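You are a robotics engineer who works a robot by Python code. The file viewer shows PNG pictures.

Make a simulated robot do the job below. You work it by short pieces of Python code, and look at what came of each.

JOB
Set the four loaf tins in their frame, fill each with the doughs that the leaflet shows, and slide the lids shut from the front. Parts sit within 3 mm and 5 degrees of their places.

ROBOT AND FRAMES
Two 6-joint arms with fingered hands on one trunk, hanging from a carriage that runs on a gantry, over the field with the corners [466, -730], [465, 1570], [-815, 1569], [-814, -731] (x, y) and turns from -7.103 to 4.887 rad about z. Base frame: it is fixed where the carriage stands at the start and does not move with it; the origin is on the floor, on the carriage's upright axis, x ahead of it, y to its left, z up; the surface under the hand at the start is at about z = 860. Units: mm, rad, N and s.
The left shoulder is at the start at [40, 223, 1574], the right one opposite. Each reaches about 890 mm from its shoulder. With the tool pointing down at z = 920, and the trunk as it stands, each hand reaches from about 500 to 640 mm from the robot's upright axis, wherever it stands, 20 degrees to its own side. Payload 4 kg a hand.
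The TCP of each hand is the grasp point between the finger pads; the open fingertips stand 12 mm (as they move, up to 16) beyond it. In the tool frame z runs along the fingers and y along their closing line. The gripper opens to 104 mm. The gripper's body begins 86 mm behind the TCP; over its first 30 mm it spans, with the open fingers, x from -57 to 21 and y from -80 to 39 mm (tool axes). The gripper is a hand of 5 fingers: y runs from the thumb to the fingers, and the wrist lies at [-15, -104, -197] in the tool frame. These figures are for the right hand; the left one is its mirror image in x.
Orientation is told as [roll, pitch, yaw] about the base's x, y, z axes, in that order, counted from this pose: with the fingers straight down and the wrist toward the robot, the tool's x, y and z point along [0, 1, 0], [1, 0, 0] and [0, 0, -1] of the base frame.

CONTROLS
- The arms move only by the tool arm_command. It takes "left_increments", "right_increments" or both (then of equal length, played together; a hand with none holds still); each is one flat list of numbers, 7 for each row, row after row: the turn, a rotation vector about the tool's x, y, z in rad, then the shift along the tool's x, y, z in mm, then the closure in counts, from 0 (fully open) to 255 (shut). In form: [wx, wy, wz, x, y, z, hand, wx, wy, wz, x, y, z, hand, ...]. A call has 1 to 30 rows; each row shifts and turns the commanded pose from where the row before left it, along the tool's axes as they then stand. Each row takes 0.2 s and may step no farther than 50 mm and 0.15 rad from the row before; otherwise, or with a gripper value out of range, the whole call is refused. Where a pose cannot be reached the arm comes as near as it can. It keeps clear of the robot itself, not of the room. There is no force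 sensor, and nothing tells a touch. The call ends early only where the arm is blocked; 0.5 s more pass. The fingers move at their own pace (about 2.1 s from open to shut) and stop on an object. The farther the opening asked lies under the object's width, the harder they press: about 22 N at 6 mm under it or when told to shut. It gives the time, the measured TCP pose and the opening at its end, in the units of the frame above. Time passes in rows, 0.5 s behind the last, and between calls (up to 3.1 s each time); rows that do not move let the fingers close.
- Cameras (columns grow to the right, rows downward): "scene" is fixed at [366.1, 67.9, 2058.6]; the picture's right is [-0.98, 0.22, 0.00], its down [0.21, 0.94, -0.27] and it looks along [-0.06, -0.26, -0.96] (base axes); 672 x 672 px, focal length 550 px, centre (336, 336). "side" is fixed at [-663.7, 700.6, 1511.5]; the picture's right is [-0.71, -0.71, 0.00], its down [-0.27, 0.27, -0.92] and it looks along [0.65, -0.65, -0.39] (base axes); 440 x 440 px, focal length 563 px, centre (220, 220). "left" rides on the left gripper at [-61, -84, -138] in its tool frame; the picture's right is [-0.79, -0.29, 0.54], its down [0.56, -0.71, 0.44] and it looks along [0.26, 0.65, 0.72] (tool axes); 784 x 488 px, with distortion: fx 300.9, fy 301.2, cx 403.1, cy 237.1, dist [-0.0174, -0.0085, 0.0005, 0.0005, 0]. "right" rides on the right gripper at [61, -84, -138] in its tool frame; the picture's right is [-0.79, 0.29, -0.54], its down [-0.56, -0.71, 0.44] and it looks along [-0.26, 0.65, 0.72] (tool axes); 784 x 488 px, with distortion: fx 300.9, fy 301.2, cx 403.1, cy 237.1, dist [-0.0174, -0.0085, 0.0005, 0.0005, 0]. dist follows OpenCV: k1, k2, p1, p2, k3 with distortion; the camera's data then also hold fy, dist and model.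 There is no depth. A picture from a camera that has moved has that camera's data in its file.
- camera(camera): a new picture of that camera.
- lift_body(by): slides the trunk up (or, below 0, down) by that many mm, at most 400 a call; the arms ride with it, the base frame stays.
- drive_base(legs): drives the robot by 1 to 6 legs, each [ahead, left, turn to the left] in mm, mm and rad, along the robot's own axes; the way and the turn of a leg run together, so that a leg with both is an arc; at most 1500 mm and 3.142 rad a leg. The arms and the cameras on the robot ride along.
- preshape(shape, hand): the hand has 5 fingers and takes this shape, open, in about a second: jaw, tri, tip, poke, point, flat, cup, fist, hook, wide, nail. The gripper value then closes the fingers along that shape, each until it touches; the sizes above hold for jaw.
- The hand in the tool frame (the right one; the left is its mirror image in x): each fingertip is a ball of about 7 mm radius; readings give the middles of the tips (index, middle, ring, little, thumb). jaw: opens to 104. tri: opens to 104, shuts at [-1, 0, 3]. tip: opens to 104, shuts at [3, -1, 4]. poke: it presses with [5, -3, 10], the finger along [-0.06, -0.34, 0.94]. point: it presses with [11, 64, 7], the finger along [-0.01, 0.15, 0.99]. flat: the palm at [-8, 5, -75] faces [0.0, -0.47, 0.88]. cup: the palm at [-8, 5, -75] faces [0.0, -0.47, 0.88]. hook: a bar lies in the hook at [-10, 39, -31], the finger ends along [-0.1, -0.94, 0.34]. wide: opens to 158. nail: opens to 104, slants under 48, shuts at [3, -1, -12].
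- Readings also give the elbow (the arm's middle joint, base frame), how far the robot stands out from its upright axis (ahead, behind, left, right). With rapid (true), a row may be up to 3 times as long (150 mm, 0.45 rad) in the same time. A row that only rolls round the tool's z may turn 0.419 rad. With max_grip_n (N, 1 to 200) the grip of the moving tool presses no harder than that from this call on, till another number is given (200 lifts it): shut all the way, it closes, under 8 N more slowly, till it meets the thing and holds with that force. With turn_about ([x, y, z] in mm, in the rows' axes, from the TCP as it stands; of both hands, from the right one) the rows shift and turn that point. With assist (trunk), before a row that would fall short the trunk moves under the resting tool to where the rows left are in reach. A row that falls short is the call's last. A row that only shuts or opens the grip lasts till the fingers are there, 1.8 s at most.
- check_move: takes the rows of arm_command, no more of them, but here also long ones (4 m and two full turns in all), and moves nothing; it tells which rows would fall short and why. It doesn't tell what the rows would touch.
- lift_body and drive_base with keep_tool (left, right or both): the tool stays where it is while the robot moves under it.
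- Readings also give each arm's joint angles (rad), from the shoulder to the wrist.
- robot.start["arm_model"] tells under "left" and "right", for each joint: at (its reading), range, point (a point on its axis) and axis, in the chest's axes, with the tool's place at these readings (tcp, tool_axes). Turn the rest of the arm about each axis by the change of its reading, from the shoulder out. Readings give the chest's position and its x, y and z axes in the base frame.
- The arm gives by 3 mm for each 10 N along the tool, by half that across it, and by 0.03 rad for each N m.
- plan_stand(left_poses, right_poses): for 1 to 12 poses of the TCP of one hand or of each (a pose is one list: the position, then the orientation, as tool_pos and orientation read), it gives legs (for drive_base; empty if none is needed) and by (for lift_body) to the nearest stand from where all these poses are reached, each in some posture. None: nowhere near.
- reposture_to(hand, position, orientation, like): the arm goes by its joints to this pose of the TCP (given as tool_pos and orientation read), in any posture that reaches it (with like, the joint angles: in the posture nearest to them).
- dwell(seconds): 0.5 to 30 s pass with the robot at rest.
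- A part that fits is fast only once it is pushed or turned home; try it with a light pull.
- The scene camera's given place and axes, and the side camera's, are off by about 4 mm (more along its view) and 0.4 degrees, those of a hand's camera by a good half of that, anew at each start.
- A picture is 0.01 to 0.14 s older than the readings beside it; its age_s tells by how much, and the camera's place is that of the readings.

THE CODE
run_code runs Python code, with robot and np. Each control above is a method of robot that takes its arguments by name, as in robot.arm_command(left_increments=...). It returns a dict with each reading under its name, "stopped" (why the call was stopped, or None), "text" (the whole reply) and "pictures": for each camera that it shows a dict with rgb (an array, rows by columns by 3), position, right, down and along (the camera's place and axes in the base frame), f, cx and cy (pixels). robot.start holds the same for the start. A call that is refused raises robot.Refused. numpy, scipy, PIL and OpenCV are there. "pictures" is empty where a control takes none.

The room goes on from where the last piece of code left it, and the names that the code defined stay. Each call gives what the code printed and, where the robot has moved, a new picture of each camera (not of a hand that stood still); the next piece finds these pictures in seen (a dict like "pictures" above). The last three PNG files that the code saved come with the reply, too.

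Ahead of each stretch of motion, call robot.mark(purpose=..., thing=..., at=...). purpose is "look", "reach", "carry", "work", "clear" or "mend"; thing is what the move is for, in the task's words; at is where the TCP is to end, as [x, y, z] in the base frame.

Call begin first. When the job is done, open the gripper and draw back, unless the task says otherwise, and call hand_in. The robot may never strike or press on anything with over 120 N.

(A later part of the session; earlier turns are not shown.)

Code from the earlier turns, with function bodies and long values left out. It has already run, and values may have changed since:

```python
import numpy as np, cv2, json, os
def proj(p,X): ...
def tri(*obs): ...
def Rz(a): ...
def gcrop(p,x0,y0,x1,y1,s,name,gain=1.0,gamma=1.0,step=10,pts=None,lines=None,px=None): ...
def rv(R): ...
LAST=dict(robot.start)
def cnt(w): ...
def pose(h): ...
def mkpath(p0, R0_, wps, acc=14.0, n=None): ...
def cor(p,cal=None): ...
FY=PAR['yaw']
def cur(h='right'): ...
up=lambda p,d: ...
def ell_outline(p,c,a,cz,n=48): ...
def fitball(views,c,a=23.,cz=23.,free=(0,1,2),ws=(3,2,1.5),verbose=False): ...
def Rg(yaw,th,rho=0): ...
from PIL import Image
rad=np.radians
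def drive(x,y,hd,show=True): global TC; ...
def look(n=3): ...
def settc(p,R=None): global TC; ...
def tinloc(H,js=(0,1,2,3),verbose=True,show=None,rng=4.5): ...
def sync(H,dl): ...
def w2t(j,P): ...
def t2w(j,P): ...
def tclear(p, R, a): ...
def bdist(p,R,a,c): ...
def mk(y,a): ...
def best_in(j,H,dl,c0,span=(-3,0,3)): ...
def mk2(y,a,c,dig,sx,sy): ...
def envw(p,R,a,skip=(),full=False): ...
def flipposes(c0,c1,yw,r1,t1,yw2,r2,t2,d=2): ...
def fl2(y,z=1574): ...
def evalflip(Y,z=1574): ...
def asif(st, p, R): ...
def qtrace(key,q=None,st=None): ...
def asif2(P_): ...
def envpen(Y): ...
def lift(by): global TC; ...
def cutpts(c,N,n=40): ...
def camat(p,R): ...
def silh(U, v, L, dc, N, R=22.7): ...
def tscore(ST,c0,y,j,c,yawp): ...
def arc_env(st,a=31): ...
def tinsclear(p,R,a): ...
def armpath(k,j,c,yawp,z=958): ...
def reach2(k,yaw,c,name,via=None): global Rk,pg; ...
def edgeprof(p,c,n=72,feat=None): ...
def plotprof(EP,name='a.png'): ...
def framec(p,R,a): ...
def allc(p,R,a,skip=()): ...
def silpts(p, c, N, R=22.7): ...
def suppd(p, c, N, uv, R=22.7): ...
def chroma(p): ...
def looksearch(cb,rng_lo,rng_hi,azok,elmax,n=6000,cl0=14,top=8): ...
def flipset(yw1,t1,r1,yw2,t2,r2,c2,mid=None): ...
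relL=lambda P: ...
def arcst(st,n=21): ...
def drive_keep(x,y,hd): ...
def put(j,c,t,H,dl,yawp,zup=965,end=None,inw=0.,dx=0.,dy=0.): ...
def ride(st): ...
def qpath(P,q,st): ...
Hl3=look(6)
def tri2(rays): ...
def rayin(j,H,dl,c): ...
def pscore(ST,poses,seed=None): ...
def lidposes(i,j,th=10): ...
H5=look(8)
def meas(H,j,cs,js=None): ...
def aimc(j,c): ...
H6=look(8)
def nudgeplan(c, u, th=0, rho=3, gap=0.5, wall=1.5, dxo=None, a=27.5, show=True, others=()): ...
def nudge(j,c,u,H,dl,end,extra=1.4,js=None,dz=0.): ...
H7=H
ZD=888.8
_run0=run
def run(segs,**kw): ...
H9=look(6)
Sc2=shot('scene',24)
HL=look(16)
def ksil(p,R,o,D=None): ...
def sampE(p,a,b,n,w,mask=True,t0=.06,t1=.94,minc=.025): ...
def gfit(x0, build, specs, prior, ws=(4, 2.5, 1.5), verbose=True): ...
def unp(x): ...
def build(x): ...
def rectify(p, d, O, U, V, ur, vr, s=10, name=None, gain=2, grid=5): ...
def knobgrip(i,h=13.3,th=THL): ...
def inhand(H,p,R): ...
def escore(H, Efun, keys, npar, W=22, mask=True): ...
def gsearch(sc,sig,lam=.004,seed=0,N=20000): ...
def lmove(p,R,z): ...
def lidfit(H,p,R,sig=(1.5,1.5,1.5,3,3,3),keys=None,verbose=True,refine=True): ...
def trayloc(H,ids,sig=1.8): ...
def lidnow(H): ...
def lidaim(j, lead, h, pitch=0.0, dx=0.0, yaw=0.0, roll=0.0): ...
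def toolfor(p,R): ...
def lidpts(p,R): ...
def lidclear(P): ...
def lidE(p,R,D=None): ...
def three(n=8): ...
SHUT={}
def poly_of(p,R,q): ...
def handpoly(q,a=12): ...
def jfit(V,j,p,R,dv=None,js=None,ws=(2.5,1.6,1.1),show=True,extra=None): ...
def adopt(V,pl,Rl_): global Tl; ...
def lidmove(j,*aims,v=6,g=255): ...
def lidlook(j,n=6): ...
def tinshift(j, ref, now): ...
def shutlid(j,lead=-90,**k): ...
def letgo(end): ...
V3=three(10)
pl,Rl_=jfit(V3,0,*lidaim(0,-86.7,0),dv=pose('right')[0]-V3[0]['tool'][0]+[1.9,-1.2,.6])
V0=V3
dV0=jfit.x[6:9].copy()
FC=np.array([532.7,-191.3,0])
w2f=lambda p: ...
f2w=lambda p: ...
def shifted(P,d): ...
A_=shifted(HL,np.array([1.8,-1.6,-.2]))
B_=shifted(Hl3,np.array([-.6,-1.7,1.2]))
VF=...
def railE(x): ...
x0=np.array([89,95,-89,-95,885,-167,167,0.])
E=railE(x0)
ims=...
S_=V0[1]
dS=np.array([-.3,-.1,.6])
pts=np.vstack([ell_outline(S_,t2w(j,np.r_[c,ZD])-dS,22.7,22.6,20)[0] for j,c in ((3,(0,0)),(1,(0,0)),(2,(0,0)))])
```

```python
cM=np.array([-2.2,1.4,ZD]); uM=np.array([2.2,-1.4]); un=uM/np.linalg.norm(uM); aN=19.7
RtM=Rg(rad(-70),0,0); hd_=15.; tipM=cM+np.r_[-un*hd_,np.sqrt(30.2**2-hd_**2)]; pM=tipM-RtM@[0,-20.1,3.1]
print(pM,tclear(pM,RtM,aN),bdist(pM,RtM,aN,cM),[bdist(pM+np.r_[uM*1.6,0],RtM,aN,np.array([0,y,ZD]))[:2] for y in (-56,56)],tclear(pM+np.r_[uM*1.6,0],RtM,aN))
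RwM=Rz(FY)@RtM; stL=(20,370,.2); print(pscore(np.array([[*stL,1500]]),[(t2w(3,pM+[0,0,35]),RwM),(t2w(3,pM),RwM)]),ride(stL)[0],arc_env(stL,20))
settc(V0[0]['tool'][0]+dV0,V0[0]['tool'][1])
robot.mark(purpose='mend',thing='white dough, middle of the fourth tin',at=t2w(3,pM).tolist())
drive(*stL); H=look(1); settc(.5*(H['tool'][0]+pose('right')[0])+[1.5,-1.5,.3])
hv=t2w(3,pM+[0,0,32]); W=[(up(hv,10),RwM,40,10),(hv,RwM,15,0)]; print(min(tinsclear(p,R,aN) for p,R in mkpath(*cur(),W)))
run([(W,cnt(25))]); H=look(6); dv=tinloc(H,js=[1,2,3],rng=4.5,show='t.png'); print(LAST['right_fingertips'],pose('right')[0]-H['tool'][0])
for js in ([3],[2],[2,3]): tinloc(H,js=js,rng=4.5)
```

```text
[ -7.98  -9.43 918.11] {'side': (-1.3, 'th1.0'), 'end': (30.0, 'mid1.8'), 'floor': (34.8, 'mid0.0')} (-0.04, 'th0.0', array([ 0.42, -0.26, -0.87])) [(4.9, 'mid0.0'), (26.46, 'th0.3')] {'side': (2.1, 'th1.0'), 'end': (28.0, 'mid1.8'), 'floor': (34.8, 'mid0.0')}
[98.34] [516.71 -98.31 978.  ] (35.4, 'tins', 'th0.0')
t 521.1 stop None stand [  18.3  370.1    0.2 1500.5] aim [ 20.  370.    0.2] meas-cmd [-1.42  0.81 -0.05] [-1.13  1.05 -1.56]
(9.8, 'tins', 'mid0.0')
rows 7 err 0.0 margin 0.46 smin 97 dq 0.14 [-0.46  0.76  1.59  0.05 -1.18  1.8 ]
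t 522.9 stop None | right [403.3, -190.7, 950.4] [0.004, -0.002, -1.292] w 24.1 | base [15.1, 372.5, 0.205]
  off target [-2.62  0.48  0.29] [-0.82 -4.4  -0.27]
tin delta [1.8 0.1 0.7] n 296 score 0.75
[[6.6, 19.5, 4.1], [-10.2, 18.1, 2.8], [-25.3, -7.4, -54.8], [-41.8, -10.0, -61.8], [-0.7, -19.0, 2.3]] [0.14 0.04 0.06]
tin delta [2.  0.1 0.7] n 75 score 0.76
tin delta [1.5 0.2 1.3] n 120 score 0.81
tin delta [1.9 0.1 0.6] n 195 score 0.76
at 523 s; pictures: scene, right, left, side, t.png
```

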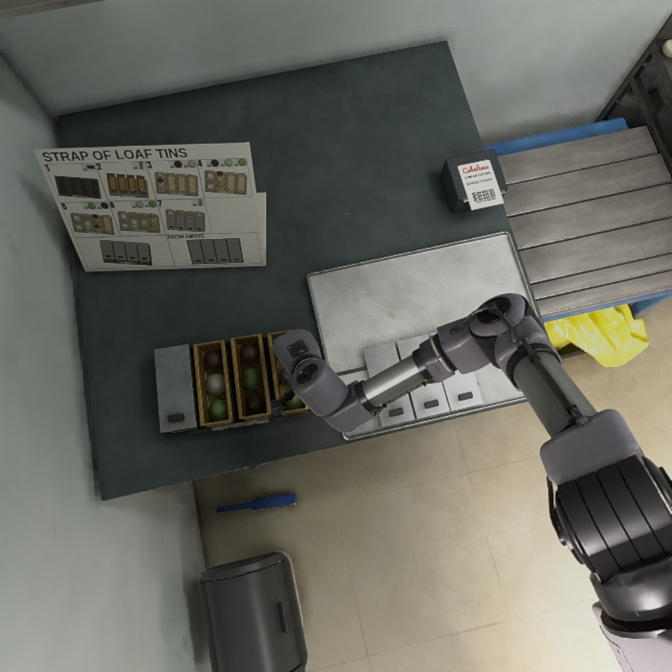

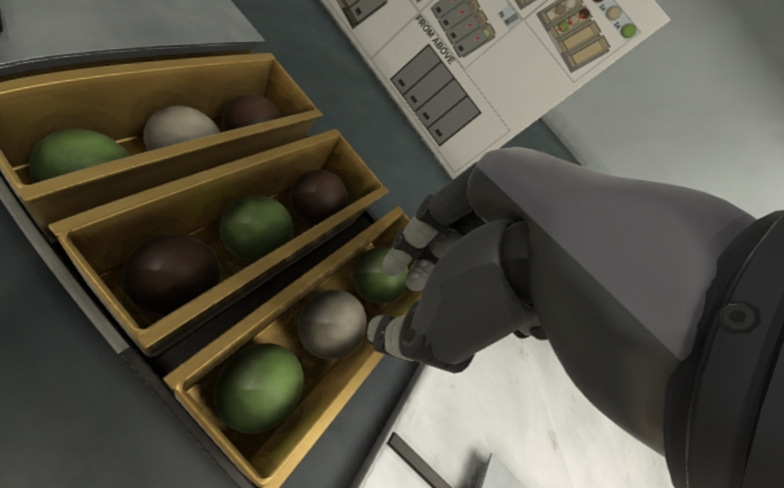

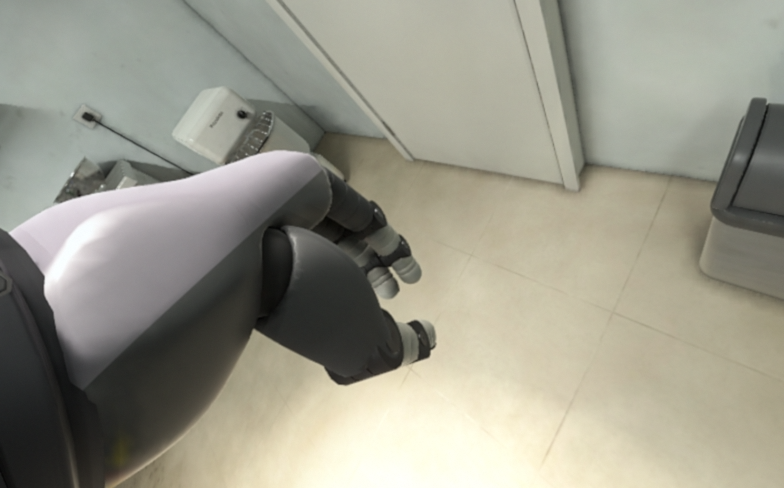

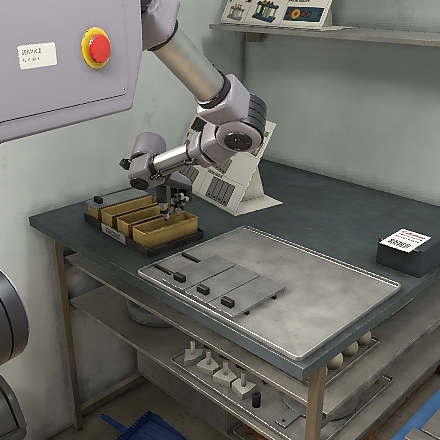

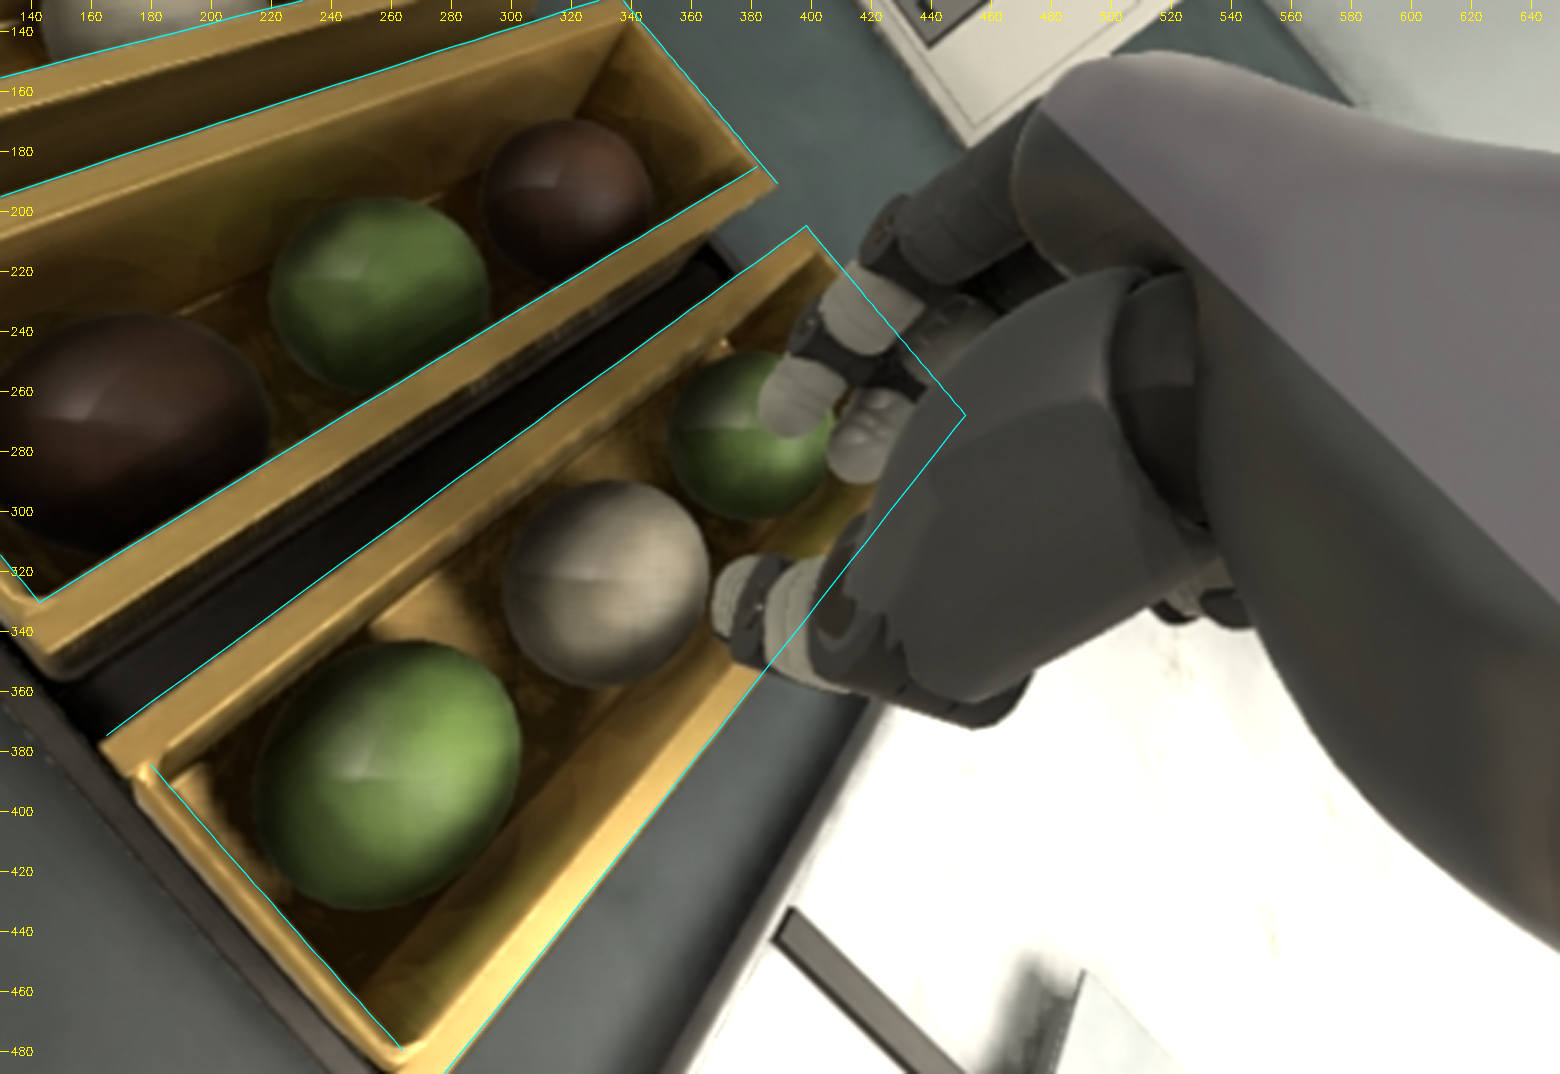

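```python
H10=H; o=meas(H10,3,'BMF'); o+=meas(H10,2,'BMF'); o+=meas(H10,1,'BMF')
gcrop(cor(H10),20,80,420,440,4,'h.png',pts=np.vstack(o),gain=2,step=20)
for yw,rh in ((-70,10),(-75,10),(-78,12),(-70,14)):
    RtM=Rg(rad(yw),0,rh); pM=tipM-RtM@[-.3,-19.5,2.8]
    print(yw,rh,pM.round(1),tclear(pM,RtM,19.2),bdist(pM,RtM,19.2,cM)[:2],[bdist(pM+np.r_[uM*1.6,0],RtM,19.2,np.array([0,y,ZD]))[:2] for y in (-56,56)])
```

```text
tin delta [2.  0.1 0.7] n 75 score 0.76
  3 B [-0.1  1.1] 5
  3 M [-1.7  2. ] 4
  3 F [0.5 1.1] 2
tin delta [1.5 0.2 1.3] n 120 score 0.81
  2 B [ 0.5 -1.9] 4
  2 M [1.2 0.9] 3
  2 F [ 0.3 -0.1] 2
tin delta [ 1.7 -0.5  0.7] n 101 score 0.78
  1 B [0.  0.1] 8
  1 M [ 0.5 -1.1] 6
  1 F [-1.   0.7] 3
-70 10 [ -7.5  -8.6 917.7] {'side': (1.2, 'th1.0'), 'end': (32.8, 'mid1.8'), 'floor': (33.3, 'idx0.0')} (-0.37, 'th0.0') [(6.62, 'mid0.0'), (25.34, 'th0.6')]
-75 10 [ -9.1  -9.2 917.7] {'side': (2.0, 'th1.0'), 'end': (31.7, 'mid1.8'), 'floor': (33.3, 'idx0.0')} (-0.37, 'th0.0') [(7.27, 'mid0.0'), (25.26, 'th0.6')]
-78 12 [ -9.9  -9.4 917.7] {'side': (3.0, 'th0.9'), 'end': (31.5, 'mid1.8'), 'floor': (33.0, 'idx0.0')} (-0.37, 'th0.0') [(6.41, 'idx0.0'), (25.06, 'th0.7')]
-70 14 [ -7.3  -8.5 917.7] {'side': (2.2, 'th1.0'), 'end': (33.6, 'mid1.7'), 'floor': (32.7, 'idx0.0')} (-0.38, 'th0.0') [(7.1, 'mid0.0'), (24.93, 'th0.7')]
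at 523 s; pictures: h.png
```

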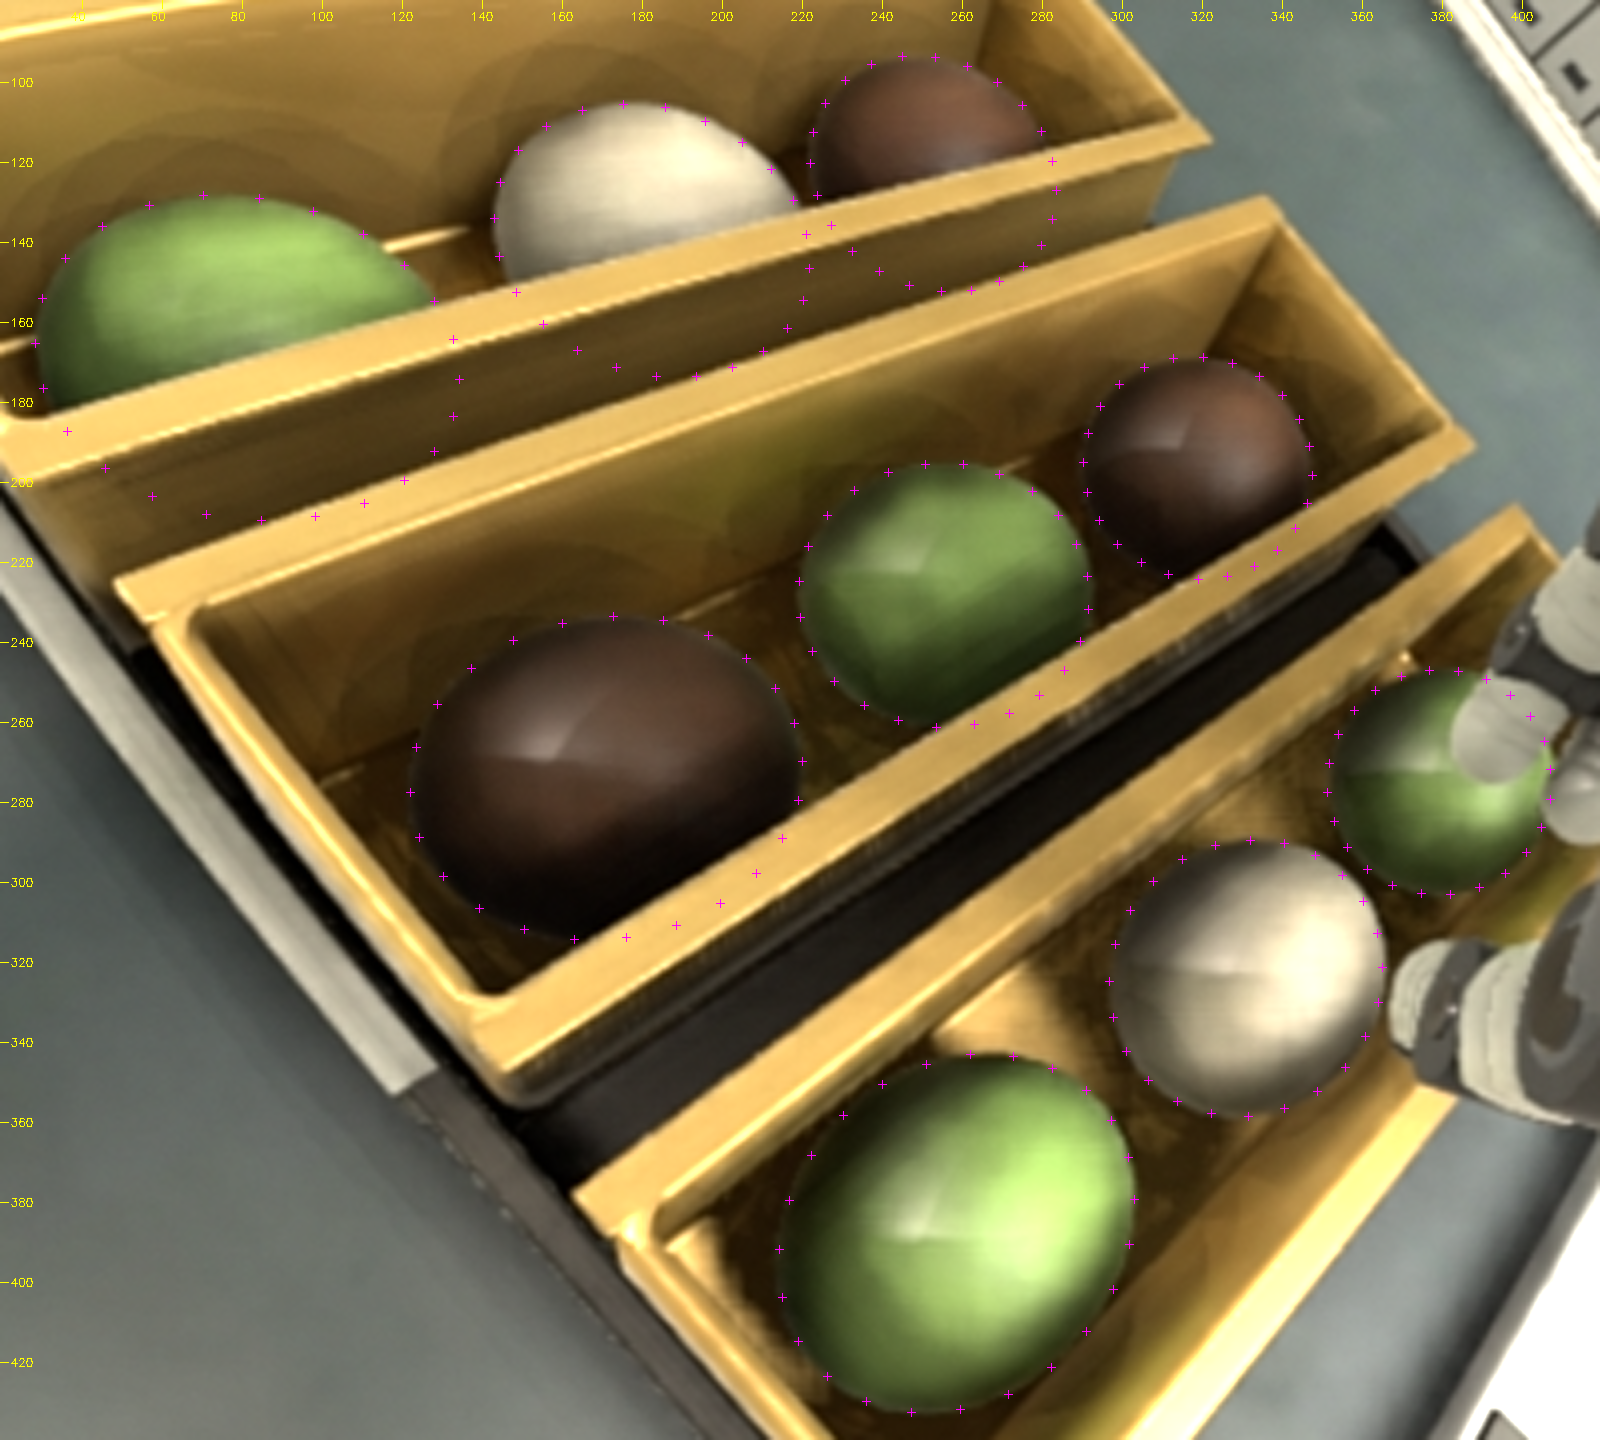

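```python
import inspect
print(pose('right')); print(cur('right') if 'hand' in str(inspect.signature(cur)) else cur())
```

```text
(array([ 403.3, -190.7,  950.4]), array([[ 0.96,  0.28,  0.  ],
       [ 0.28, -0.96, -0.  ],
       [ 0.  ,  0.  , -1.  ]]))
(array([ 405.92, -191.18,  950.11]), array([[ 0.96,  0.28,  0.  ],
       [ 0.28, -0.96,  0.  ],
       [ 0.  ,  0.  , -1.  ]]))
at 523 s; pictures: none, as the robot has not moved
```

```python
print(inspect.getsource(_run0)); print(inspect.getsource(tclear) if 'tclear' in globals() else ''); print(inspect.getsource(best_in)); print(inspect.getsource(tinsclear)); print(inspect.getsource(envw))
H=look(4); d=tinloc(H,js=[1,2,3]); o=meas(H,3,'BMF',js=[2,3])
print(H['tool'][0], H['tips'].round(1), LAST['right_fingertips'])
gcrop(cor(H),200,130,620,488,2.5,'a.png',lines=[],step=20,gain=1.2)
```

```text
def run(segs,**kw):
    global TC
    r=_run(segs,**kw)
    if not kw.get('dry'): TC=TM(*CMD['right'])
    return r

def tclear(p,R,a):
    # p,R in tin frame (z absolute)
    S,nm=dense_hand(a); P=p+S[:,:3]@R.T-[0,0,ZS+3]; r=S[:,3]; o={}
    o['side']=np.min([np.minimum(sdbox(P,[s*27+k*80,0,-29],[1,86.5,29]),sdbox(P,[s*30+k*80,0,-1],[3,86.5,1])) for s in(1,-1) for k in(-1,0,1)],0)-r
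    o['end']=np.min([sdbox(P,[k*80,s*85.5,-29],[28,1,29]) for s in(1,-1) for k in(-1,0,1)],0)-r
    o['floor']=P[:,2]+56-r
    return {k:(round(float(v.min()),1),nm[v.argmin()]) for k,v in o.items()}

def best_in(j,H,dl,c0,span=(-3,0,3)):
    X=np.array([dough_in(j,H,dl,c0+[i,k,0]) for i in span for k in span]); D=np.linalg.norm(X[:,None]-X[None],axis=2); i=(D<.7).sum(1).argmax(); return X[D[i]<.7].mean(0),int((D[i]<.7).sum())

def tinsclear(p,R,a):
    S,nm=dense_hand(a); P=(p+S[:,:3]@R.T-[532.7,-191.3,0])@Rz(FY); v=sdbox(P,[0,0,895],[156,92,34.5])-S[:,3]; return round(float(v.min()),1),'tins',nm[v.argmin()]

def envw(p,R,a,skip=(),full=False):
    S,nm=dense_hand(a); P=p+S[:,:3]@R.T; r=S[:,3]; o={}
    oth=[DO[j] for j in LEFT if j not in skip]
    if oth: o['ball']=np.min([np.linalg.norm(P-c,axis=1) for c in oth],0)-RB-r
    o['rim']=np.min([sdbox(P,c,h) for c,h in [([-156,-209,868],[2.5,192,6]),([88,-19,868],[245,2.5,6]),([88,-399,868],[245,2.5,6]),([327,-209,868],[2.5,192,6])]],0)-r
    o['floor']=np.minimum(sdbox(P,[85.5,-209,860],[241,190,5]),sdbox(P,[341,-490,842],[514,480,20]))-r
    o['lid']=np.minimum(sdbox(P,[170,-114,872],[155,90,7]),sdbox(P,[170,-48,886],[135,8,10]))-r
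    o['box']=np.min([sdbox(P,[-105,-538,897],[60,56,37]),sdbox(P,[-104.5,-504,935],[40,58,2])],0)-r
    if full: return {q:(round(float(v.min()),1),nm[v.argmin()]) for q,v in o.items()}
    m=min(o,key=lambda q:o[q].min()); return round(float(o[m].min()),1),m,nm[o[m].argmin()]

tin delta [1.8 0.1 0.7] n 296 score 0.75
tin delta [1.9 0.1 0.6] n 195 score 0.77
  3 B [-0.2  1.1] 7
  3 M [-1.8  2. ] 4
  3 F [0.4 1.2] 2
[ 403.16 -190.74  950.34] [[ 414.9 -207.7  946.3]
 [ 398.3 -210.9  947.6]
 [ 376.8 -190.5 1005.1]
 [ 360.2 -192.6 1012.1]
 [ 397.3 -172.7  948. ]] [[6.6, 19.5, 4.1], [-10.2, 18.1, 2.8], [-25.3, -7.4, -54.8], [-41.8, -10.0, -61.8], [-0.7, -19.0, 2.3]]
at 523 s; pictures: a.png
```

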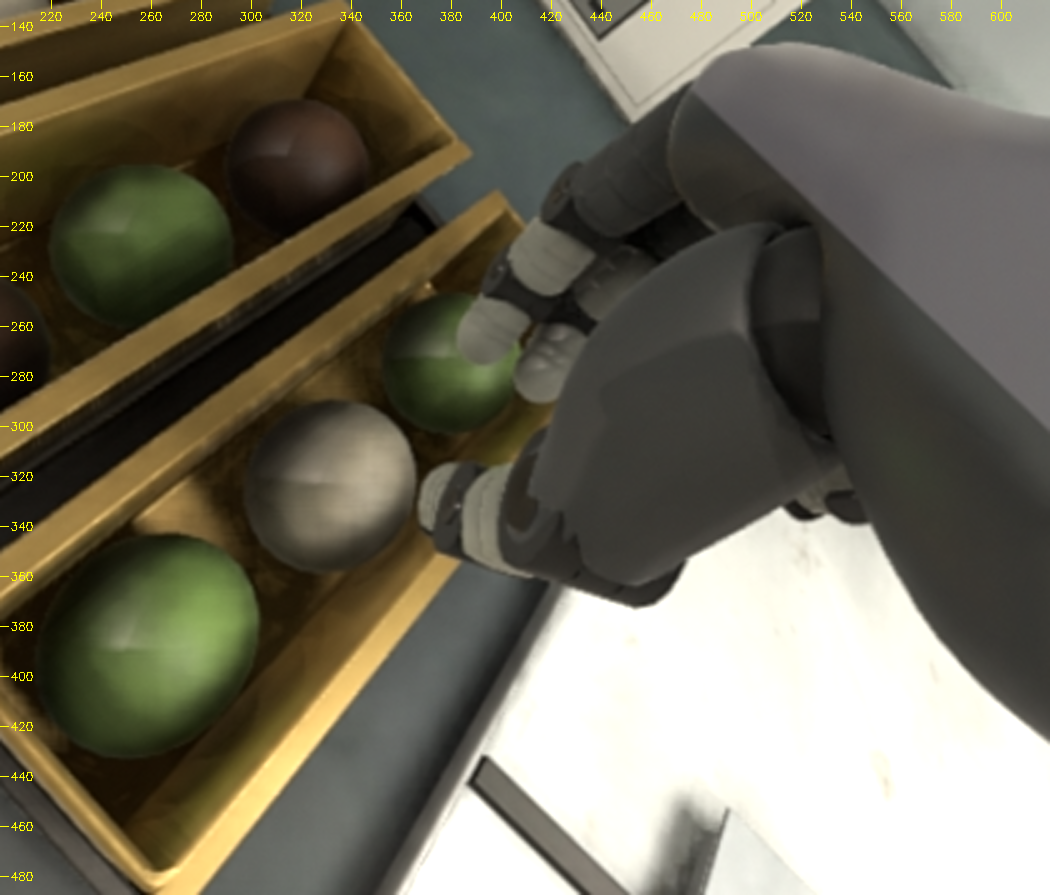

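```python
sync(H,d)
cM=np.array([-1.85,1.75,888.8]); uM=np.array([1.85,-1.75,0]); dist_=np.linalg.norm(uM); uM/=dist_
tipM=cM-15*uM+[0,0,np.sqrt(30.2**2-15**2)]
RtM=Rg(np.radians(-78),0,12); th_off=np.array([-.7,-19.0,2.3])
pM=tipM-RtM@th_off
print(tipM,pM,tclear(pM,RtM,19.2),tclear(pM+uM*4,RtM,19.2))
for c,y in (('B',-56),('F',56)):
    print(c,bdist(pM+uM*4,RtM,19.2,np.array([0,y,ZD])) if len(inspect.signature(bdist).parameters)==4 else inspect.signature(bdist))
pw=t2w(3,pM); Rw=Rz(FY)@RtM; print(pw,cur()[0],rv(cur()[1].T@Rw))
```

```text
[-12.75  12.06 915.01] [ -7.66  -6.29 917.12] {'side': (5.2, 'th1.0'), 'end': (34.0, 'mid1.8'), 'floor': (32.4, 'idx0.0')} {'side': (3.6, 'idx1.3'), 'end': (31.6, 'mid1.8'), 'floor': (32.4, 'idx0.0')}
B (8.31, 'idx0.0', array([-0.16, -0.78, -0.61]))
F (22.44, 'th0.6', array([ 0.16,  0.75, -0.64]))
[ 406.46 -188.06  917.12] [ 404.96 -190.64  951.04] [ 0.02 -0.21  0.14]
at 523 s; pictures: none, as the robot has not moved
```

```python
robot.mark(purpose='mend',thing='white dough',at=pw.tolist())
r=run([([(up(pw,12),Rw,25,6),(up(pw,1.5)-Rz(FY)@uM*1.5,Rw,10,0)],cnt(25))])
H=look(5); d=tinloc(H,js=[1,2,3]); o=meas(H,3,'M',js=[2,3]); print(w2t(3,H['tips']+d).round(1)[[0,1,4]], tipM)
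gcrop(cor(H),200,130,620,488,2.5,'a.png',lines=[],step=20,gain=1.2)
```

```text
rows 5 err 0.0 margin 0.59 smin 103 dq 0.08 [-0.17  0.59  1.33 -0.05 -1.4   1.61]
t 524.5 stop None | right [405.6, -185.7, 918.3] [-0.209, 0.003, -1.432] w 24.1 | base [15.1, 372.5, 0.205]
  off target [ 0.16  1.26 -0.32] [ 3.03 -0.02 -0.64]
tin delta [ 2.9 -1.5  0.7] n 231 score 0.79
tin delta [ 2.9 -1.5  0.8] n 188 score 0.79
  3 M [-2.   1.7] 4
[[  1.6 -22.6 912.1]
 [-14.5 -24.7 916.9]
 [-13.1  13.6 915.5]] [-12.75  12.06 915.01]
at 525 s; pictures: scene, right, side, a.png
```

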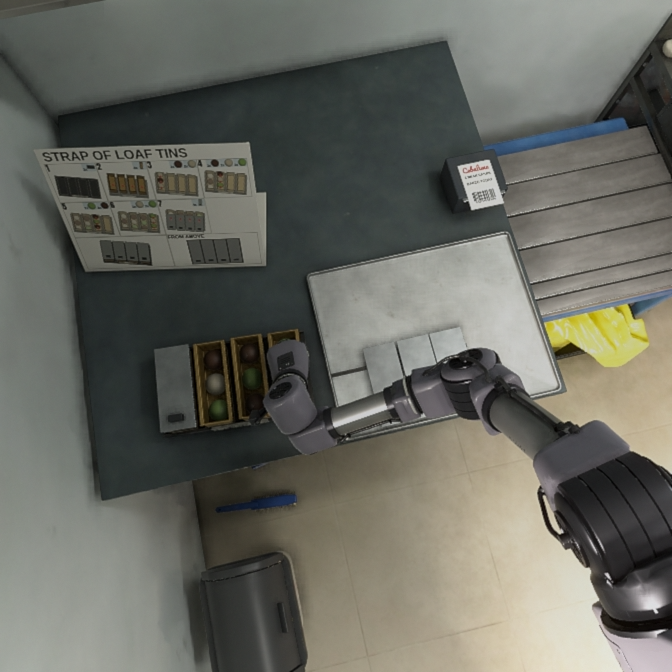

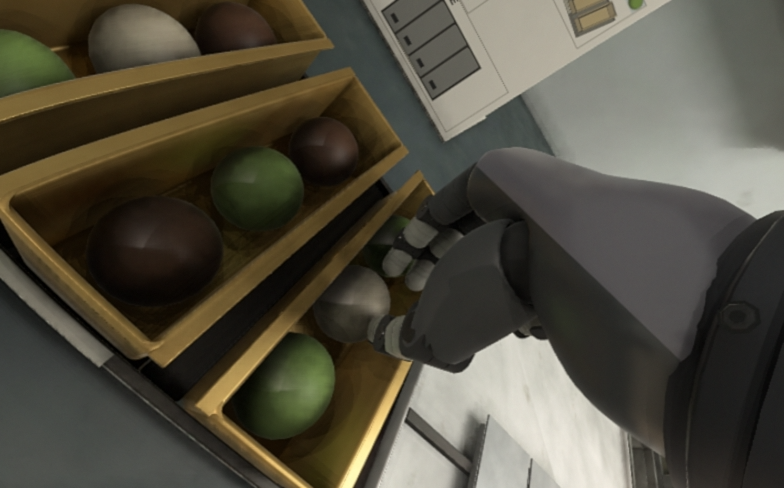

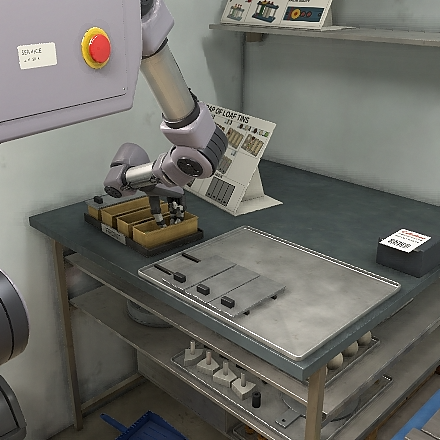

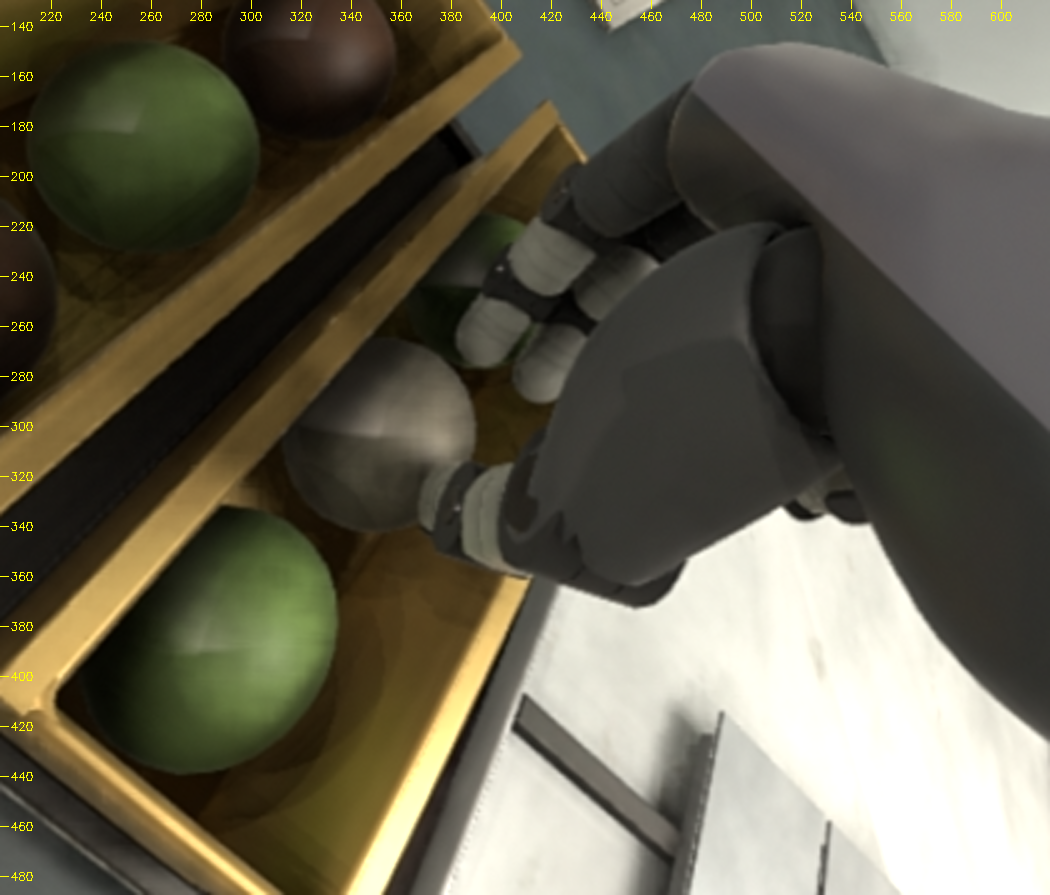

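```python
sync(H,d)
tip_now=w2t(3,H['tips']+d)[4]; tgt=tipM+uM*(dist_+1.0); mv=tgt-tip_now; print(mv)
p,R=cur(); r=run([([(p+Rz(FY)@mv,R,3,0)],cnt(25))])
H=look(5); d=tinloc(H,js=[1,2,3]); o=meas(H,3,'MF',js=[2,3]); print(w2t(3,H['tips']+d).round(1)[[0,1,4]], tgt)
gcrop(cor(H),200,130,620,488,2.5,'a.png',lines=[],step=20,gain=1.2)
```

```text
[ 2.89 -3.97 -0.47]
rows 2 err 0.0 margin 0.62 smin 107 dq 0.03 [-0.16  0.59  1.31 -0.05 -1.38  1.6 ]
t 525.3 stop None | right [406.9, -189.1, 918.2] [-0.211, 0.001, -1.432] w 24.1 | base [15.1, 372.5, 0.205]
  off target [-1.99  1.58  1.14] [-0.76  1.52 -1.43]
tin delta [ 1.3 -1.5 -0.1] n 224 score 0.81
tin delta [ 1.3 -1.5 -0. ] n 180 score 0.81
  3 M [-2.3  1.6] 4
  3 F [0.6 0.9] 2
[[  4.3 -27.3 912.1]
 [-11.8 -29.3 916.9]
 [-10.3   9.  915.4]] [-10.17   9.62 915.01]
at 525 s; pictures: scene, right, side, a.png
```

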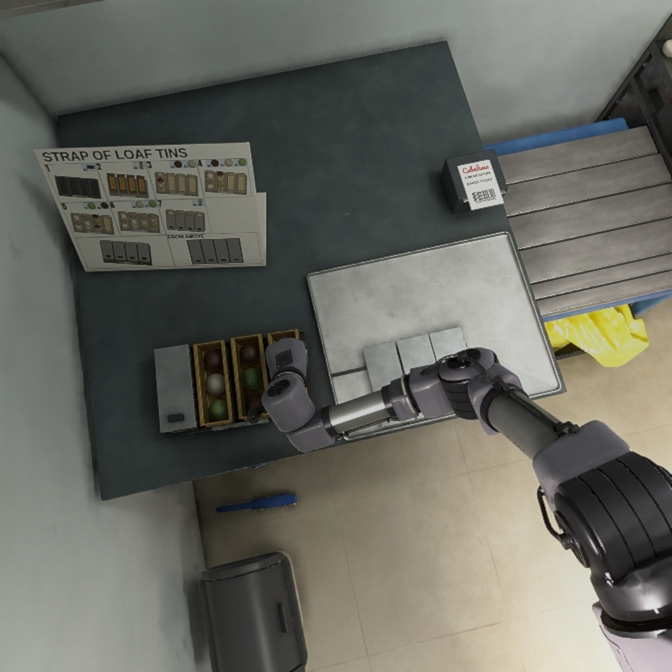

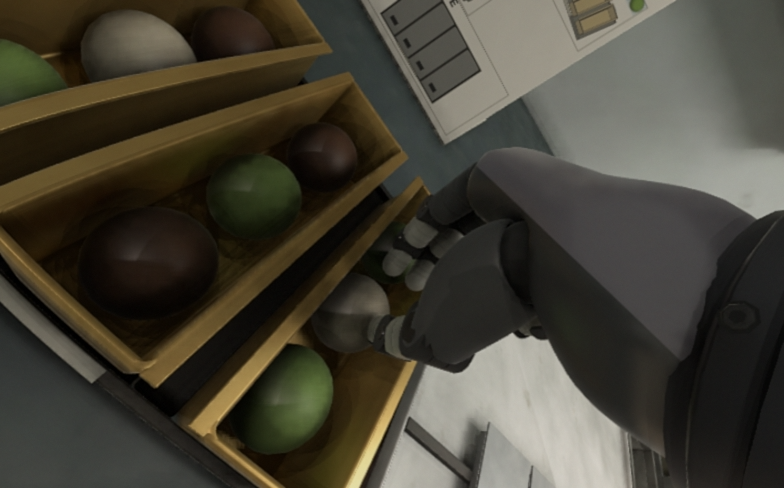

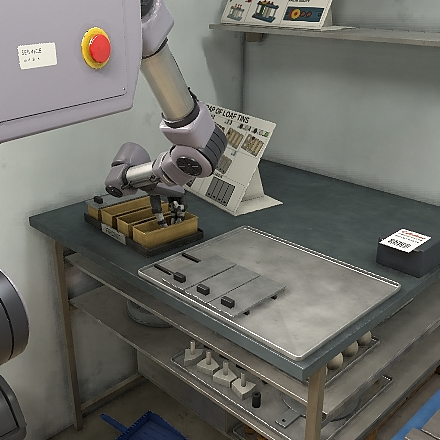

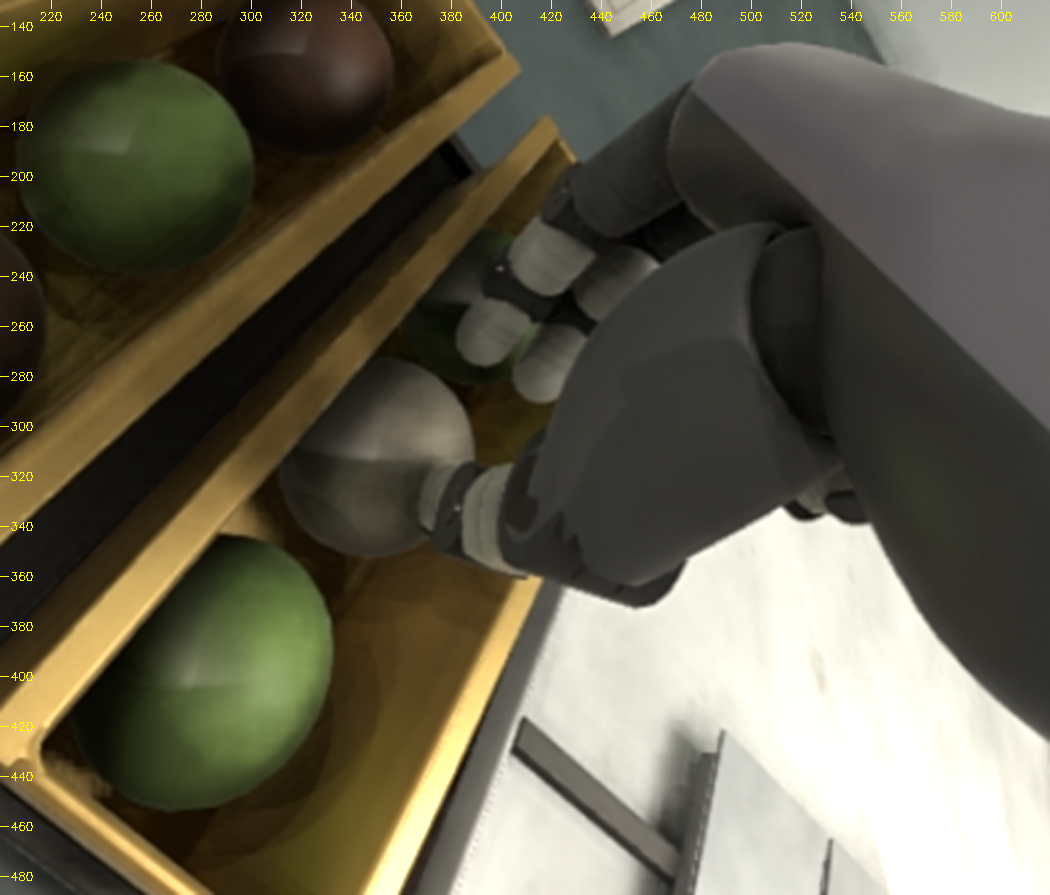

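```python
H=look(10); d=tinloc(H,js=[1,2,3]); 
x,v=best_in(3,H,d,np.array([0,0,ZD])); print(x,v)
o1=ell_outline(H,t2w(3,[-1.9,1.7,ZD])-d,22.7,22.6,48)[0]; o2=ell_outline(H,t2w(3,[0,0,ZD])-d,22.7,22.6,48)[0]
print(np.array(o1).shape)
```

```text
tin delta [ 1.3 -1.5 -0.1] n 224 score 0.81
[ -2.22   1.67 888.8 ] 4
(48, 3)
at 525 s; pictures: none, as the robot has not moved
```

```python
q=cor(H)
L1=[(o1[i],o1[(i+1)%48]) for i in range(0,48,2)]
tipw=H['tips'][4]
ot=ell_outline(H,tipw,7,7,24)[0]
a=gcrop(q,295,255,425,370,8,None,lines=L1,pts=ot,px=proj(q,o2),step=10,gain=1.8)
Image.fromarray(a).save('a.png')
```

```text
at 525 s; pictures: a.png
```

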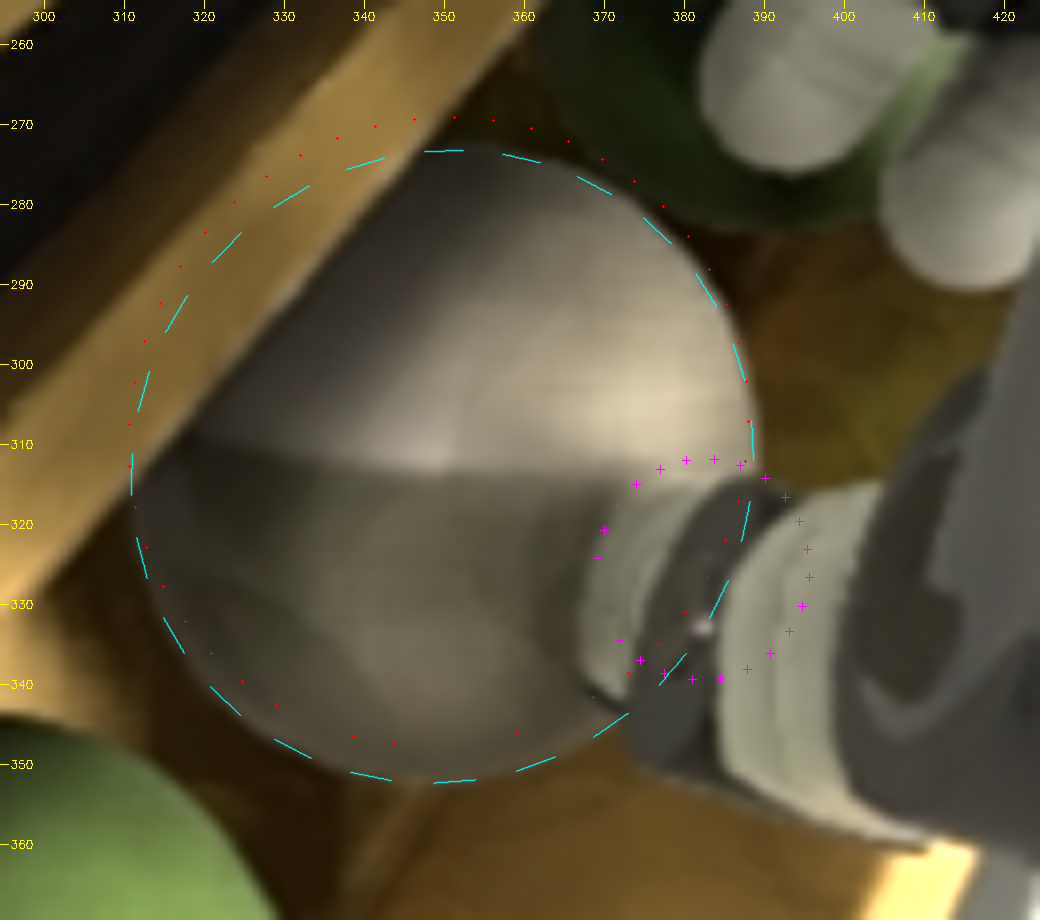

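```python
sync(H,d); cM=np.array([-2.0,1.7,888.8]); uM=np.array([2,-1.7,0]); uM/=np.linalg.norm(uM)
tip_now=w2t(3,H['tips']+d)[4]; p,R=cur()
A_=cM-17.5*uM+[0,0,24.2]; B_=cM-13.8*uM+[0,0,24.0]
pa=p+Rz(FY)@(A_-tip_now); pb=p+Rz(FY)@(B_-tip_now)
print(tclear(w2t(3,pa)[0],Rz(-FY)@R,19.2),tclear(w2t(3,pb)[0],Rz(-FY)@R,19.2))
r=run([([(pa,R,6,0)],cnt(25)),([(pb,R,2,0)],cnt(25))])
H=look(6); d=tinloc(H,js=[1,2,3]); o=meas(H,3,'MF',js=[2,3]); print(w2t(3,H['tips']+d).round(1)[[0,1,4]], B_)
q=cor(H); o1=ell_outline(H,t2w(3,[-1.9,1.7,ZD])-d,22.7,22.6,48)[0]; o2=ell_outline(H,t2w(3,[0,0,ZD])-d,22.7,22.6,48)[0]
gcrop(q,295,255,425,370,8,'a.png',lines=[(o1[i],o1[(i+1)%48]) for i in range(0,48,2)],px=proj(q,o2),step=10,gain=1.8);
```

```text
{'side': (2.5, 'th1.0'), 'end': (33.9, 'mid1.9'), 'floor': (30.4, 'idx0.0')} {'side': (5.2, 'idx1.5'), 'end': (31.7, 'mid1.8'), 'floor': (30.2, 'idx0.0')}
rows 4 err 0.0 margin 0.62 smin 108 dq 0.01 [-0.16  0.58  1.31 -0.05 -1.38  1.6 ]
t 526.4 stop None | right [405.0, -189.1, 914.8] [-0.209, 0.001, -1.432] w 24.0 | base [15.0, 372.5, 0.205]
  off target [-1.6   0.4  -0.08] [-0.18 -0.98 -1.31]
tin delta [ 2.4 -0.2  0.3] n 219 score 0.8
tin delta [ 2.5 -0.1  0.4] n 178 score 0.8
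  3 M [-1.3 -0. ] 2
  3 F [-4.7 -2.8] 1
[[  1.8 -26.3 909.2]
 [-14.3 -28.4 914. ]
 [-12.6  12.2 912.2]] [-12.51  10.64 912.8 ]
at 526 s; pictures: scene, right, side, a.png
```

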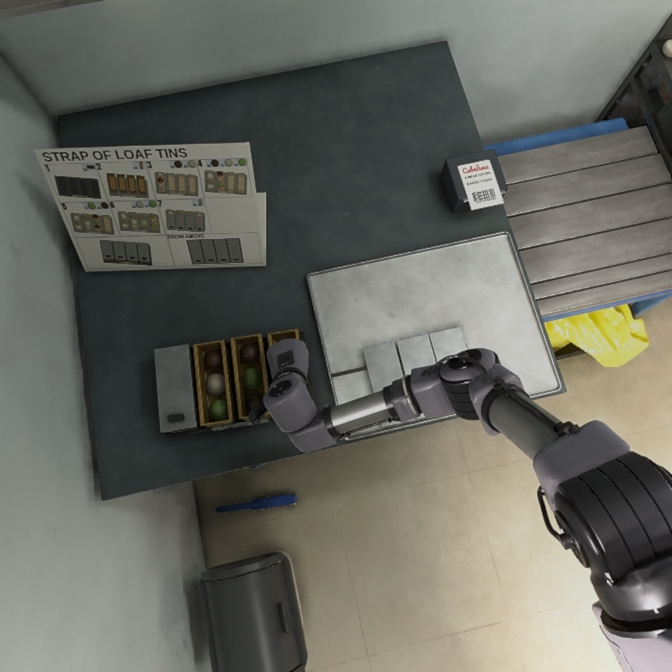

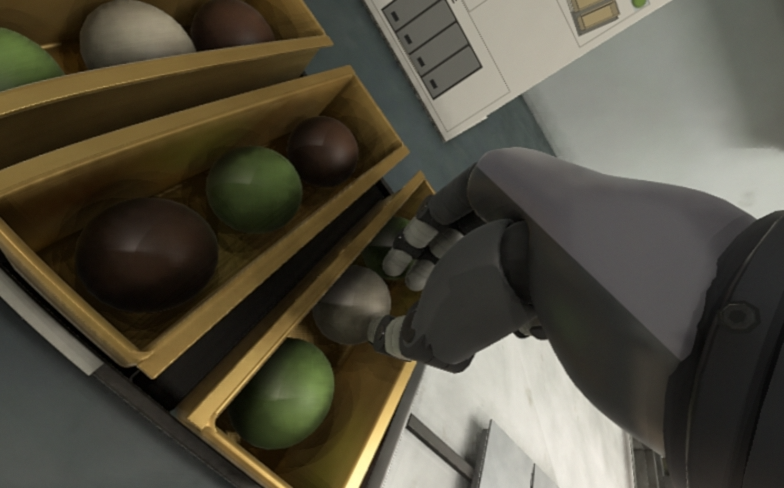

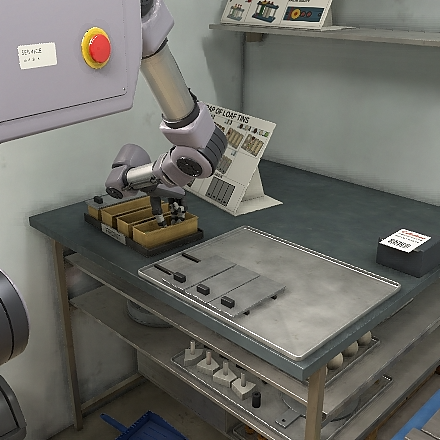

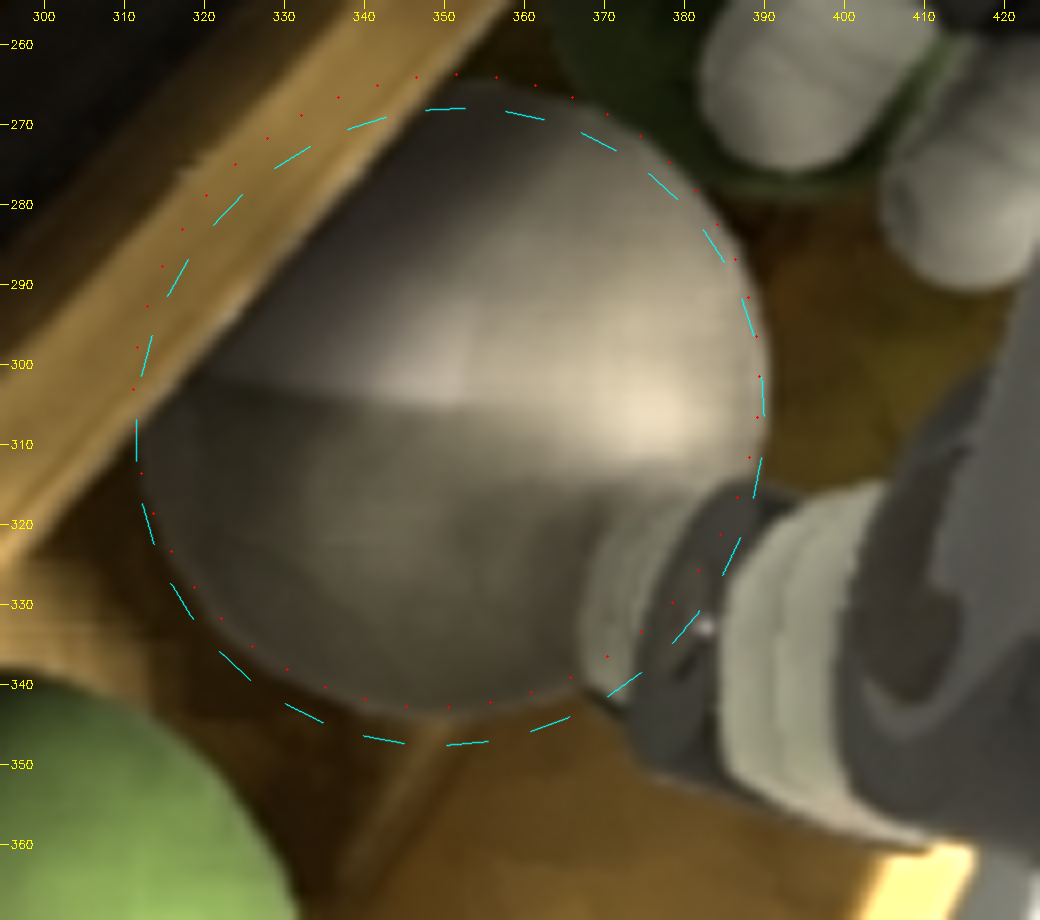

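```python
sync(H,d); p,R=cur()
p1=p+Rz(FY)@np.array([1.2,-.6,0]); 
r=run([([(p1,R,2,0)],cnt(25))])
p2=p1+Rz(FY)@np.array([-1.5,1.2,8]); p3=np.array([p1[0]-2,p1[1]+2,955.])
robot.mark(purpose='clear',thing='white dough',at=p3.tolist())
r=run([([(p2,R,10,4),(p3,R,30,0)],cnt(25))])
H=look(6); d=tinloc(H,js=[1,2,3]); o=meas(H,3,'BMF',js=[2,3])
q=cor(H); o2=np.vstack([ell_outline(H,t2w(3,[0,y,ZD])-d,22.7,22.6,48)[0] for y in(-56,0,56)])
gcrop(q,200,220,440,460,4,'a.png',px=proj(q,o2),step=20,gain=1.5);
```

```text
rows 1 err 0.0 margin 0.63 smin 107 dq 0.02 [-0.16  0.58  1.3  -0.05 -1.38  1.6 ]
t 526.9 stop None | right [407.1, -189.6, 915.6] [-0.209, 0.001, -1.432] w 24.4 | base [15.1, 372.5, 0.205]
  off target [-0.28  1.33  0.94] [-1.55 -0.87 -2.09]
rows 3 err 0.0 margin 0.51 smin 101 dq 0.09 [-0.23  0.67  1.48  0.04 -1.49  1.63]
t 528.0 stop None | right [405.1, -186.2, 955.2] [-0.209, 0.001, -1.432] w 24.4 | base [15.1, 372.5, 0.205]
  off target [-0.28  2.73  0.2 ] [-1.55 -0.87 -2.09]
tin delta [ 1.8 -0.2 -0.4] n 257 score 0.8
tin delta [ 1.8 -0.2 -0.3] n 201 score 0.8
  3 B [-0.2  0.4] 5
  3 M [ 0.7 -0.1] 3
  3 F [-2.9  3.6] 2
at 528 s; pictures: scene, right, side, a.png
```

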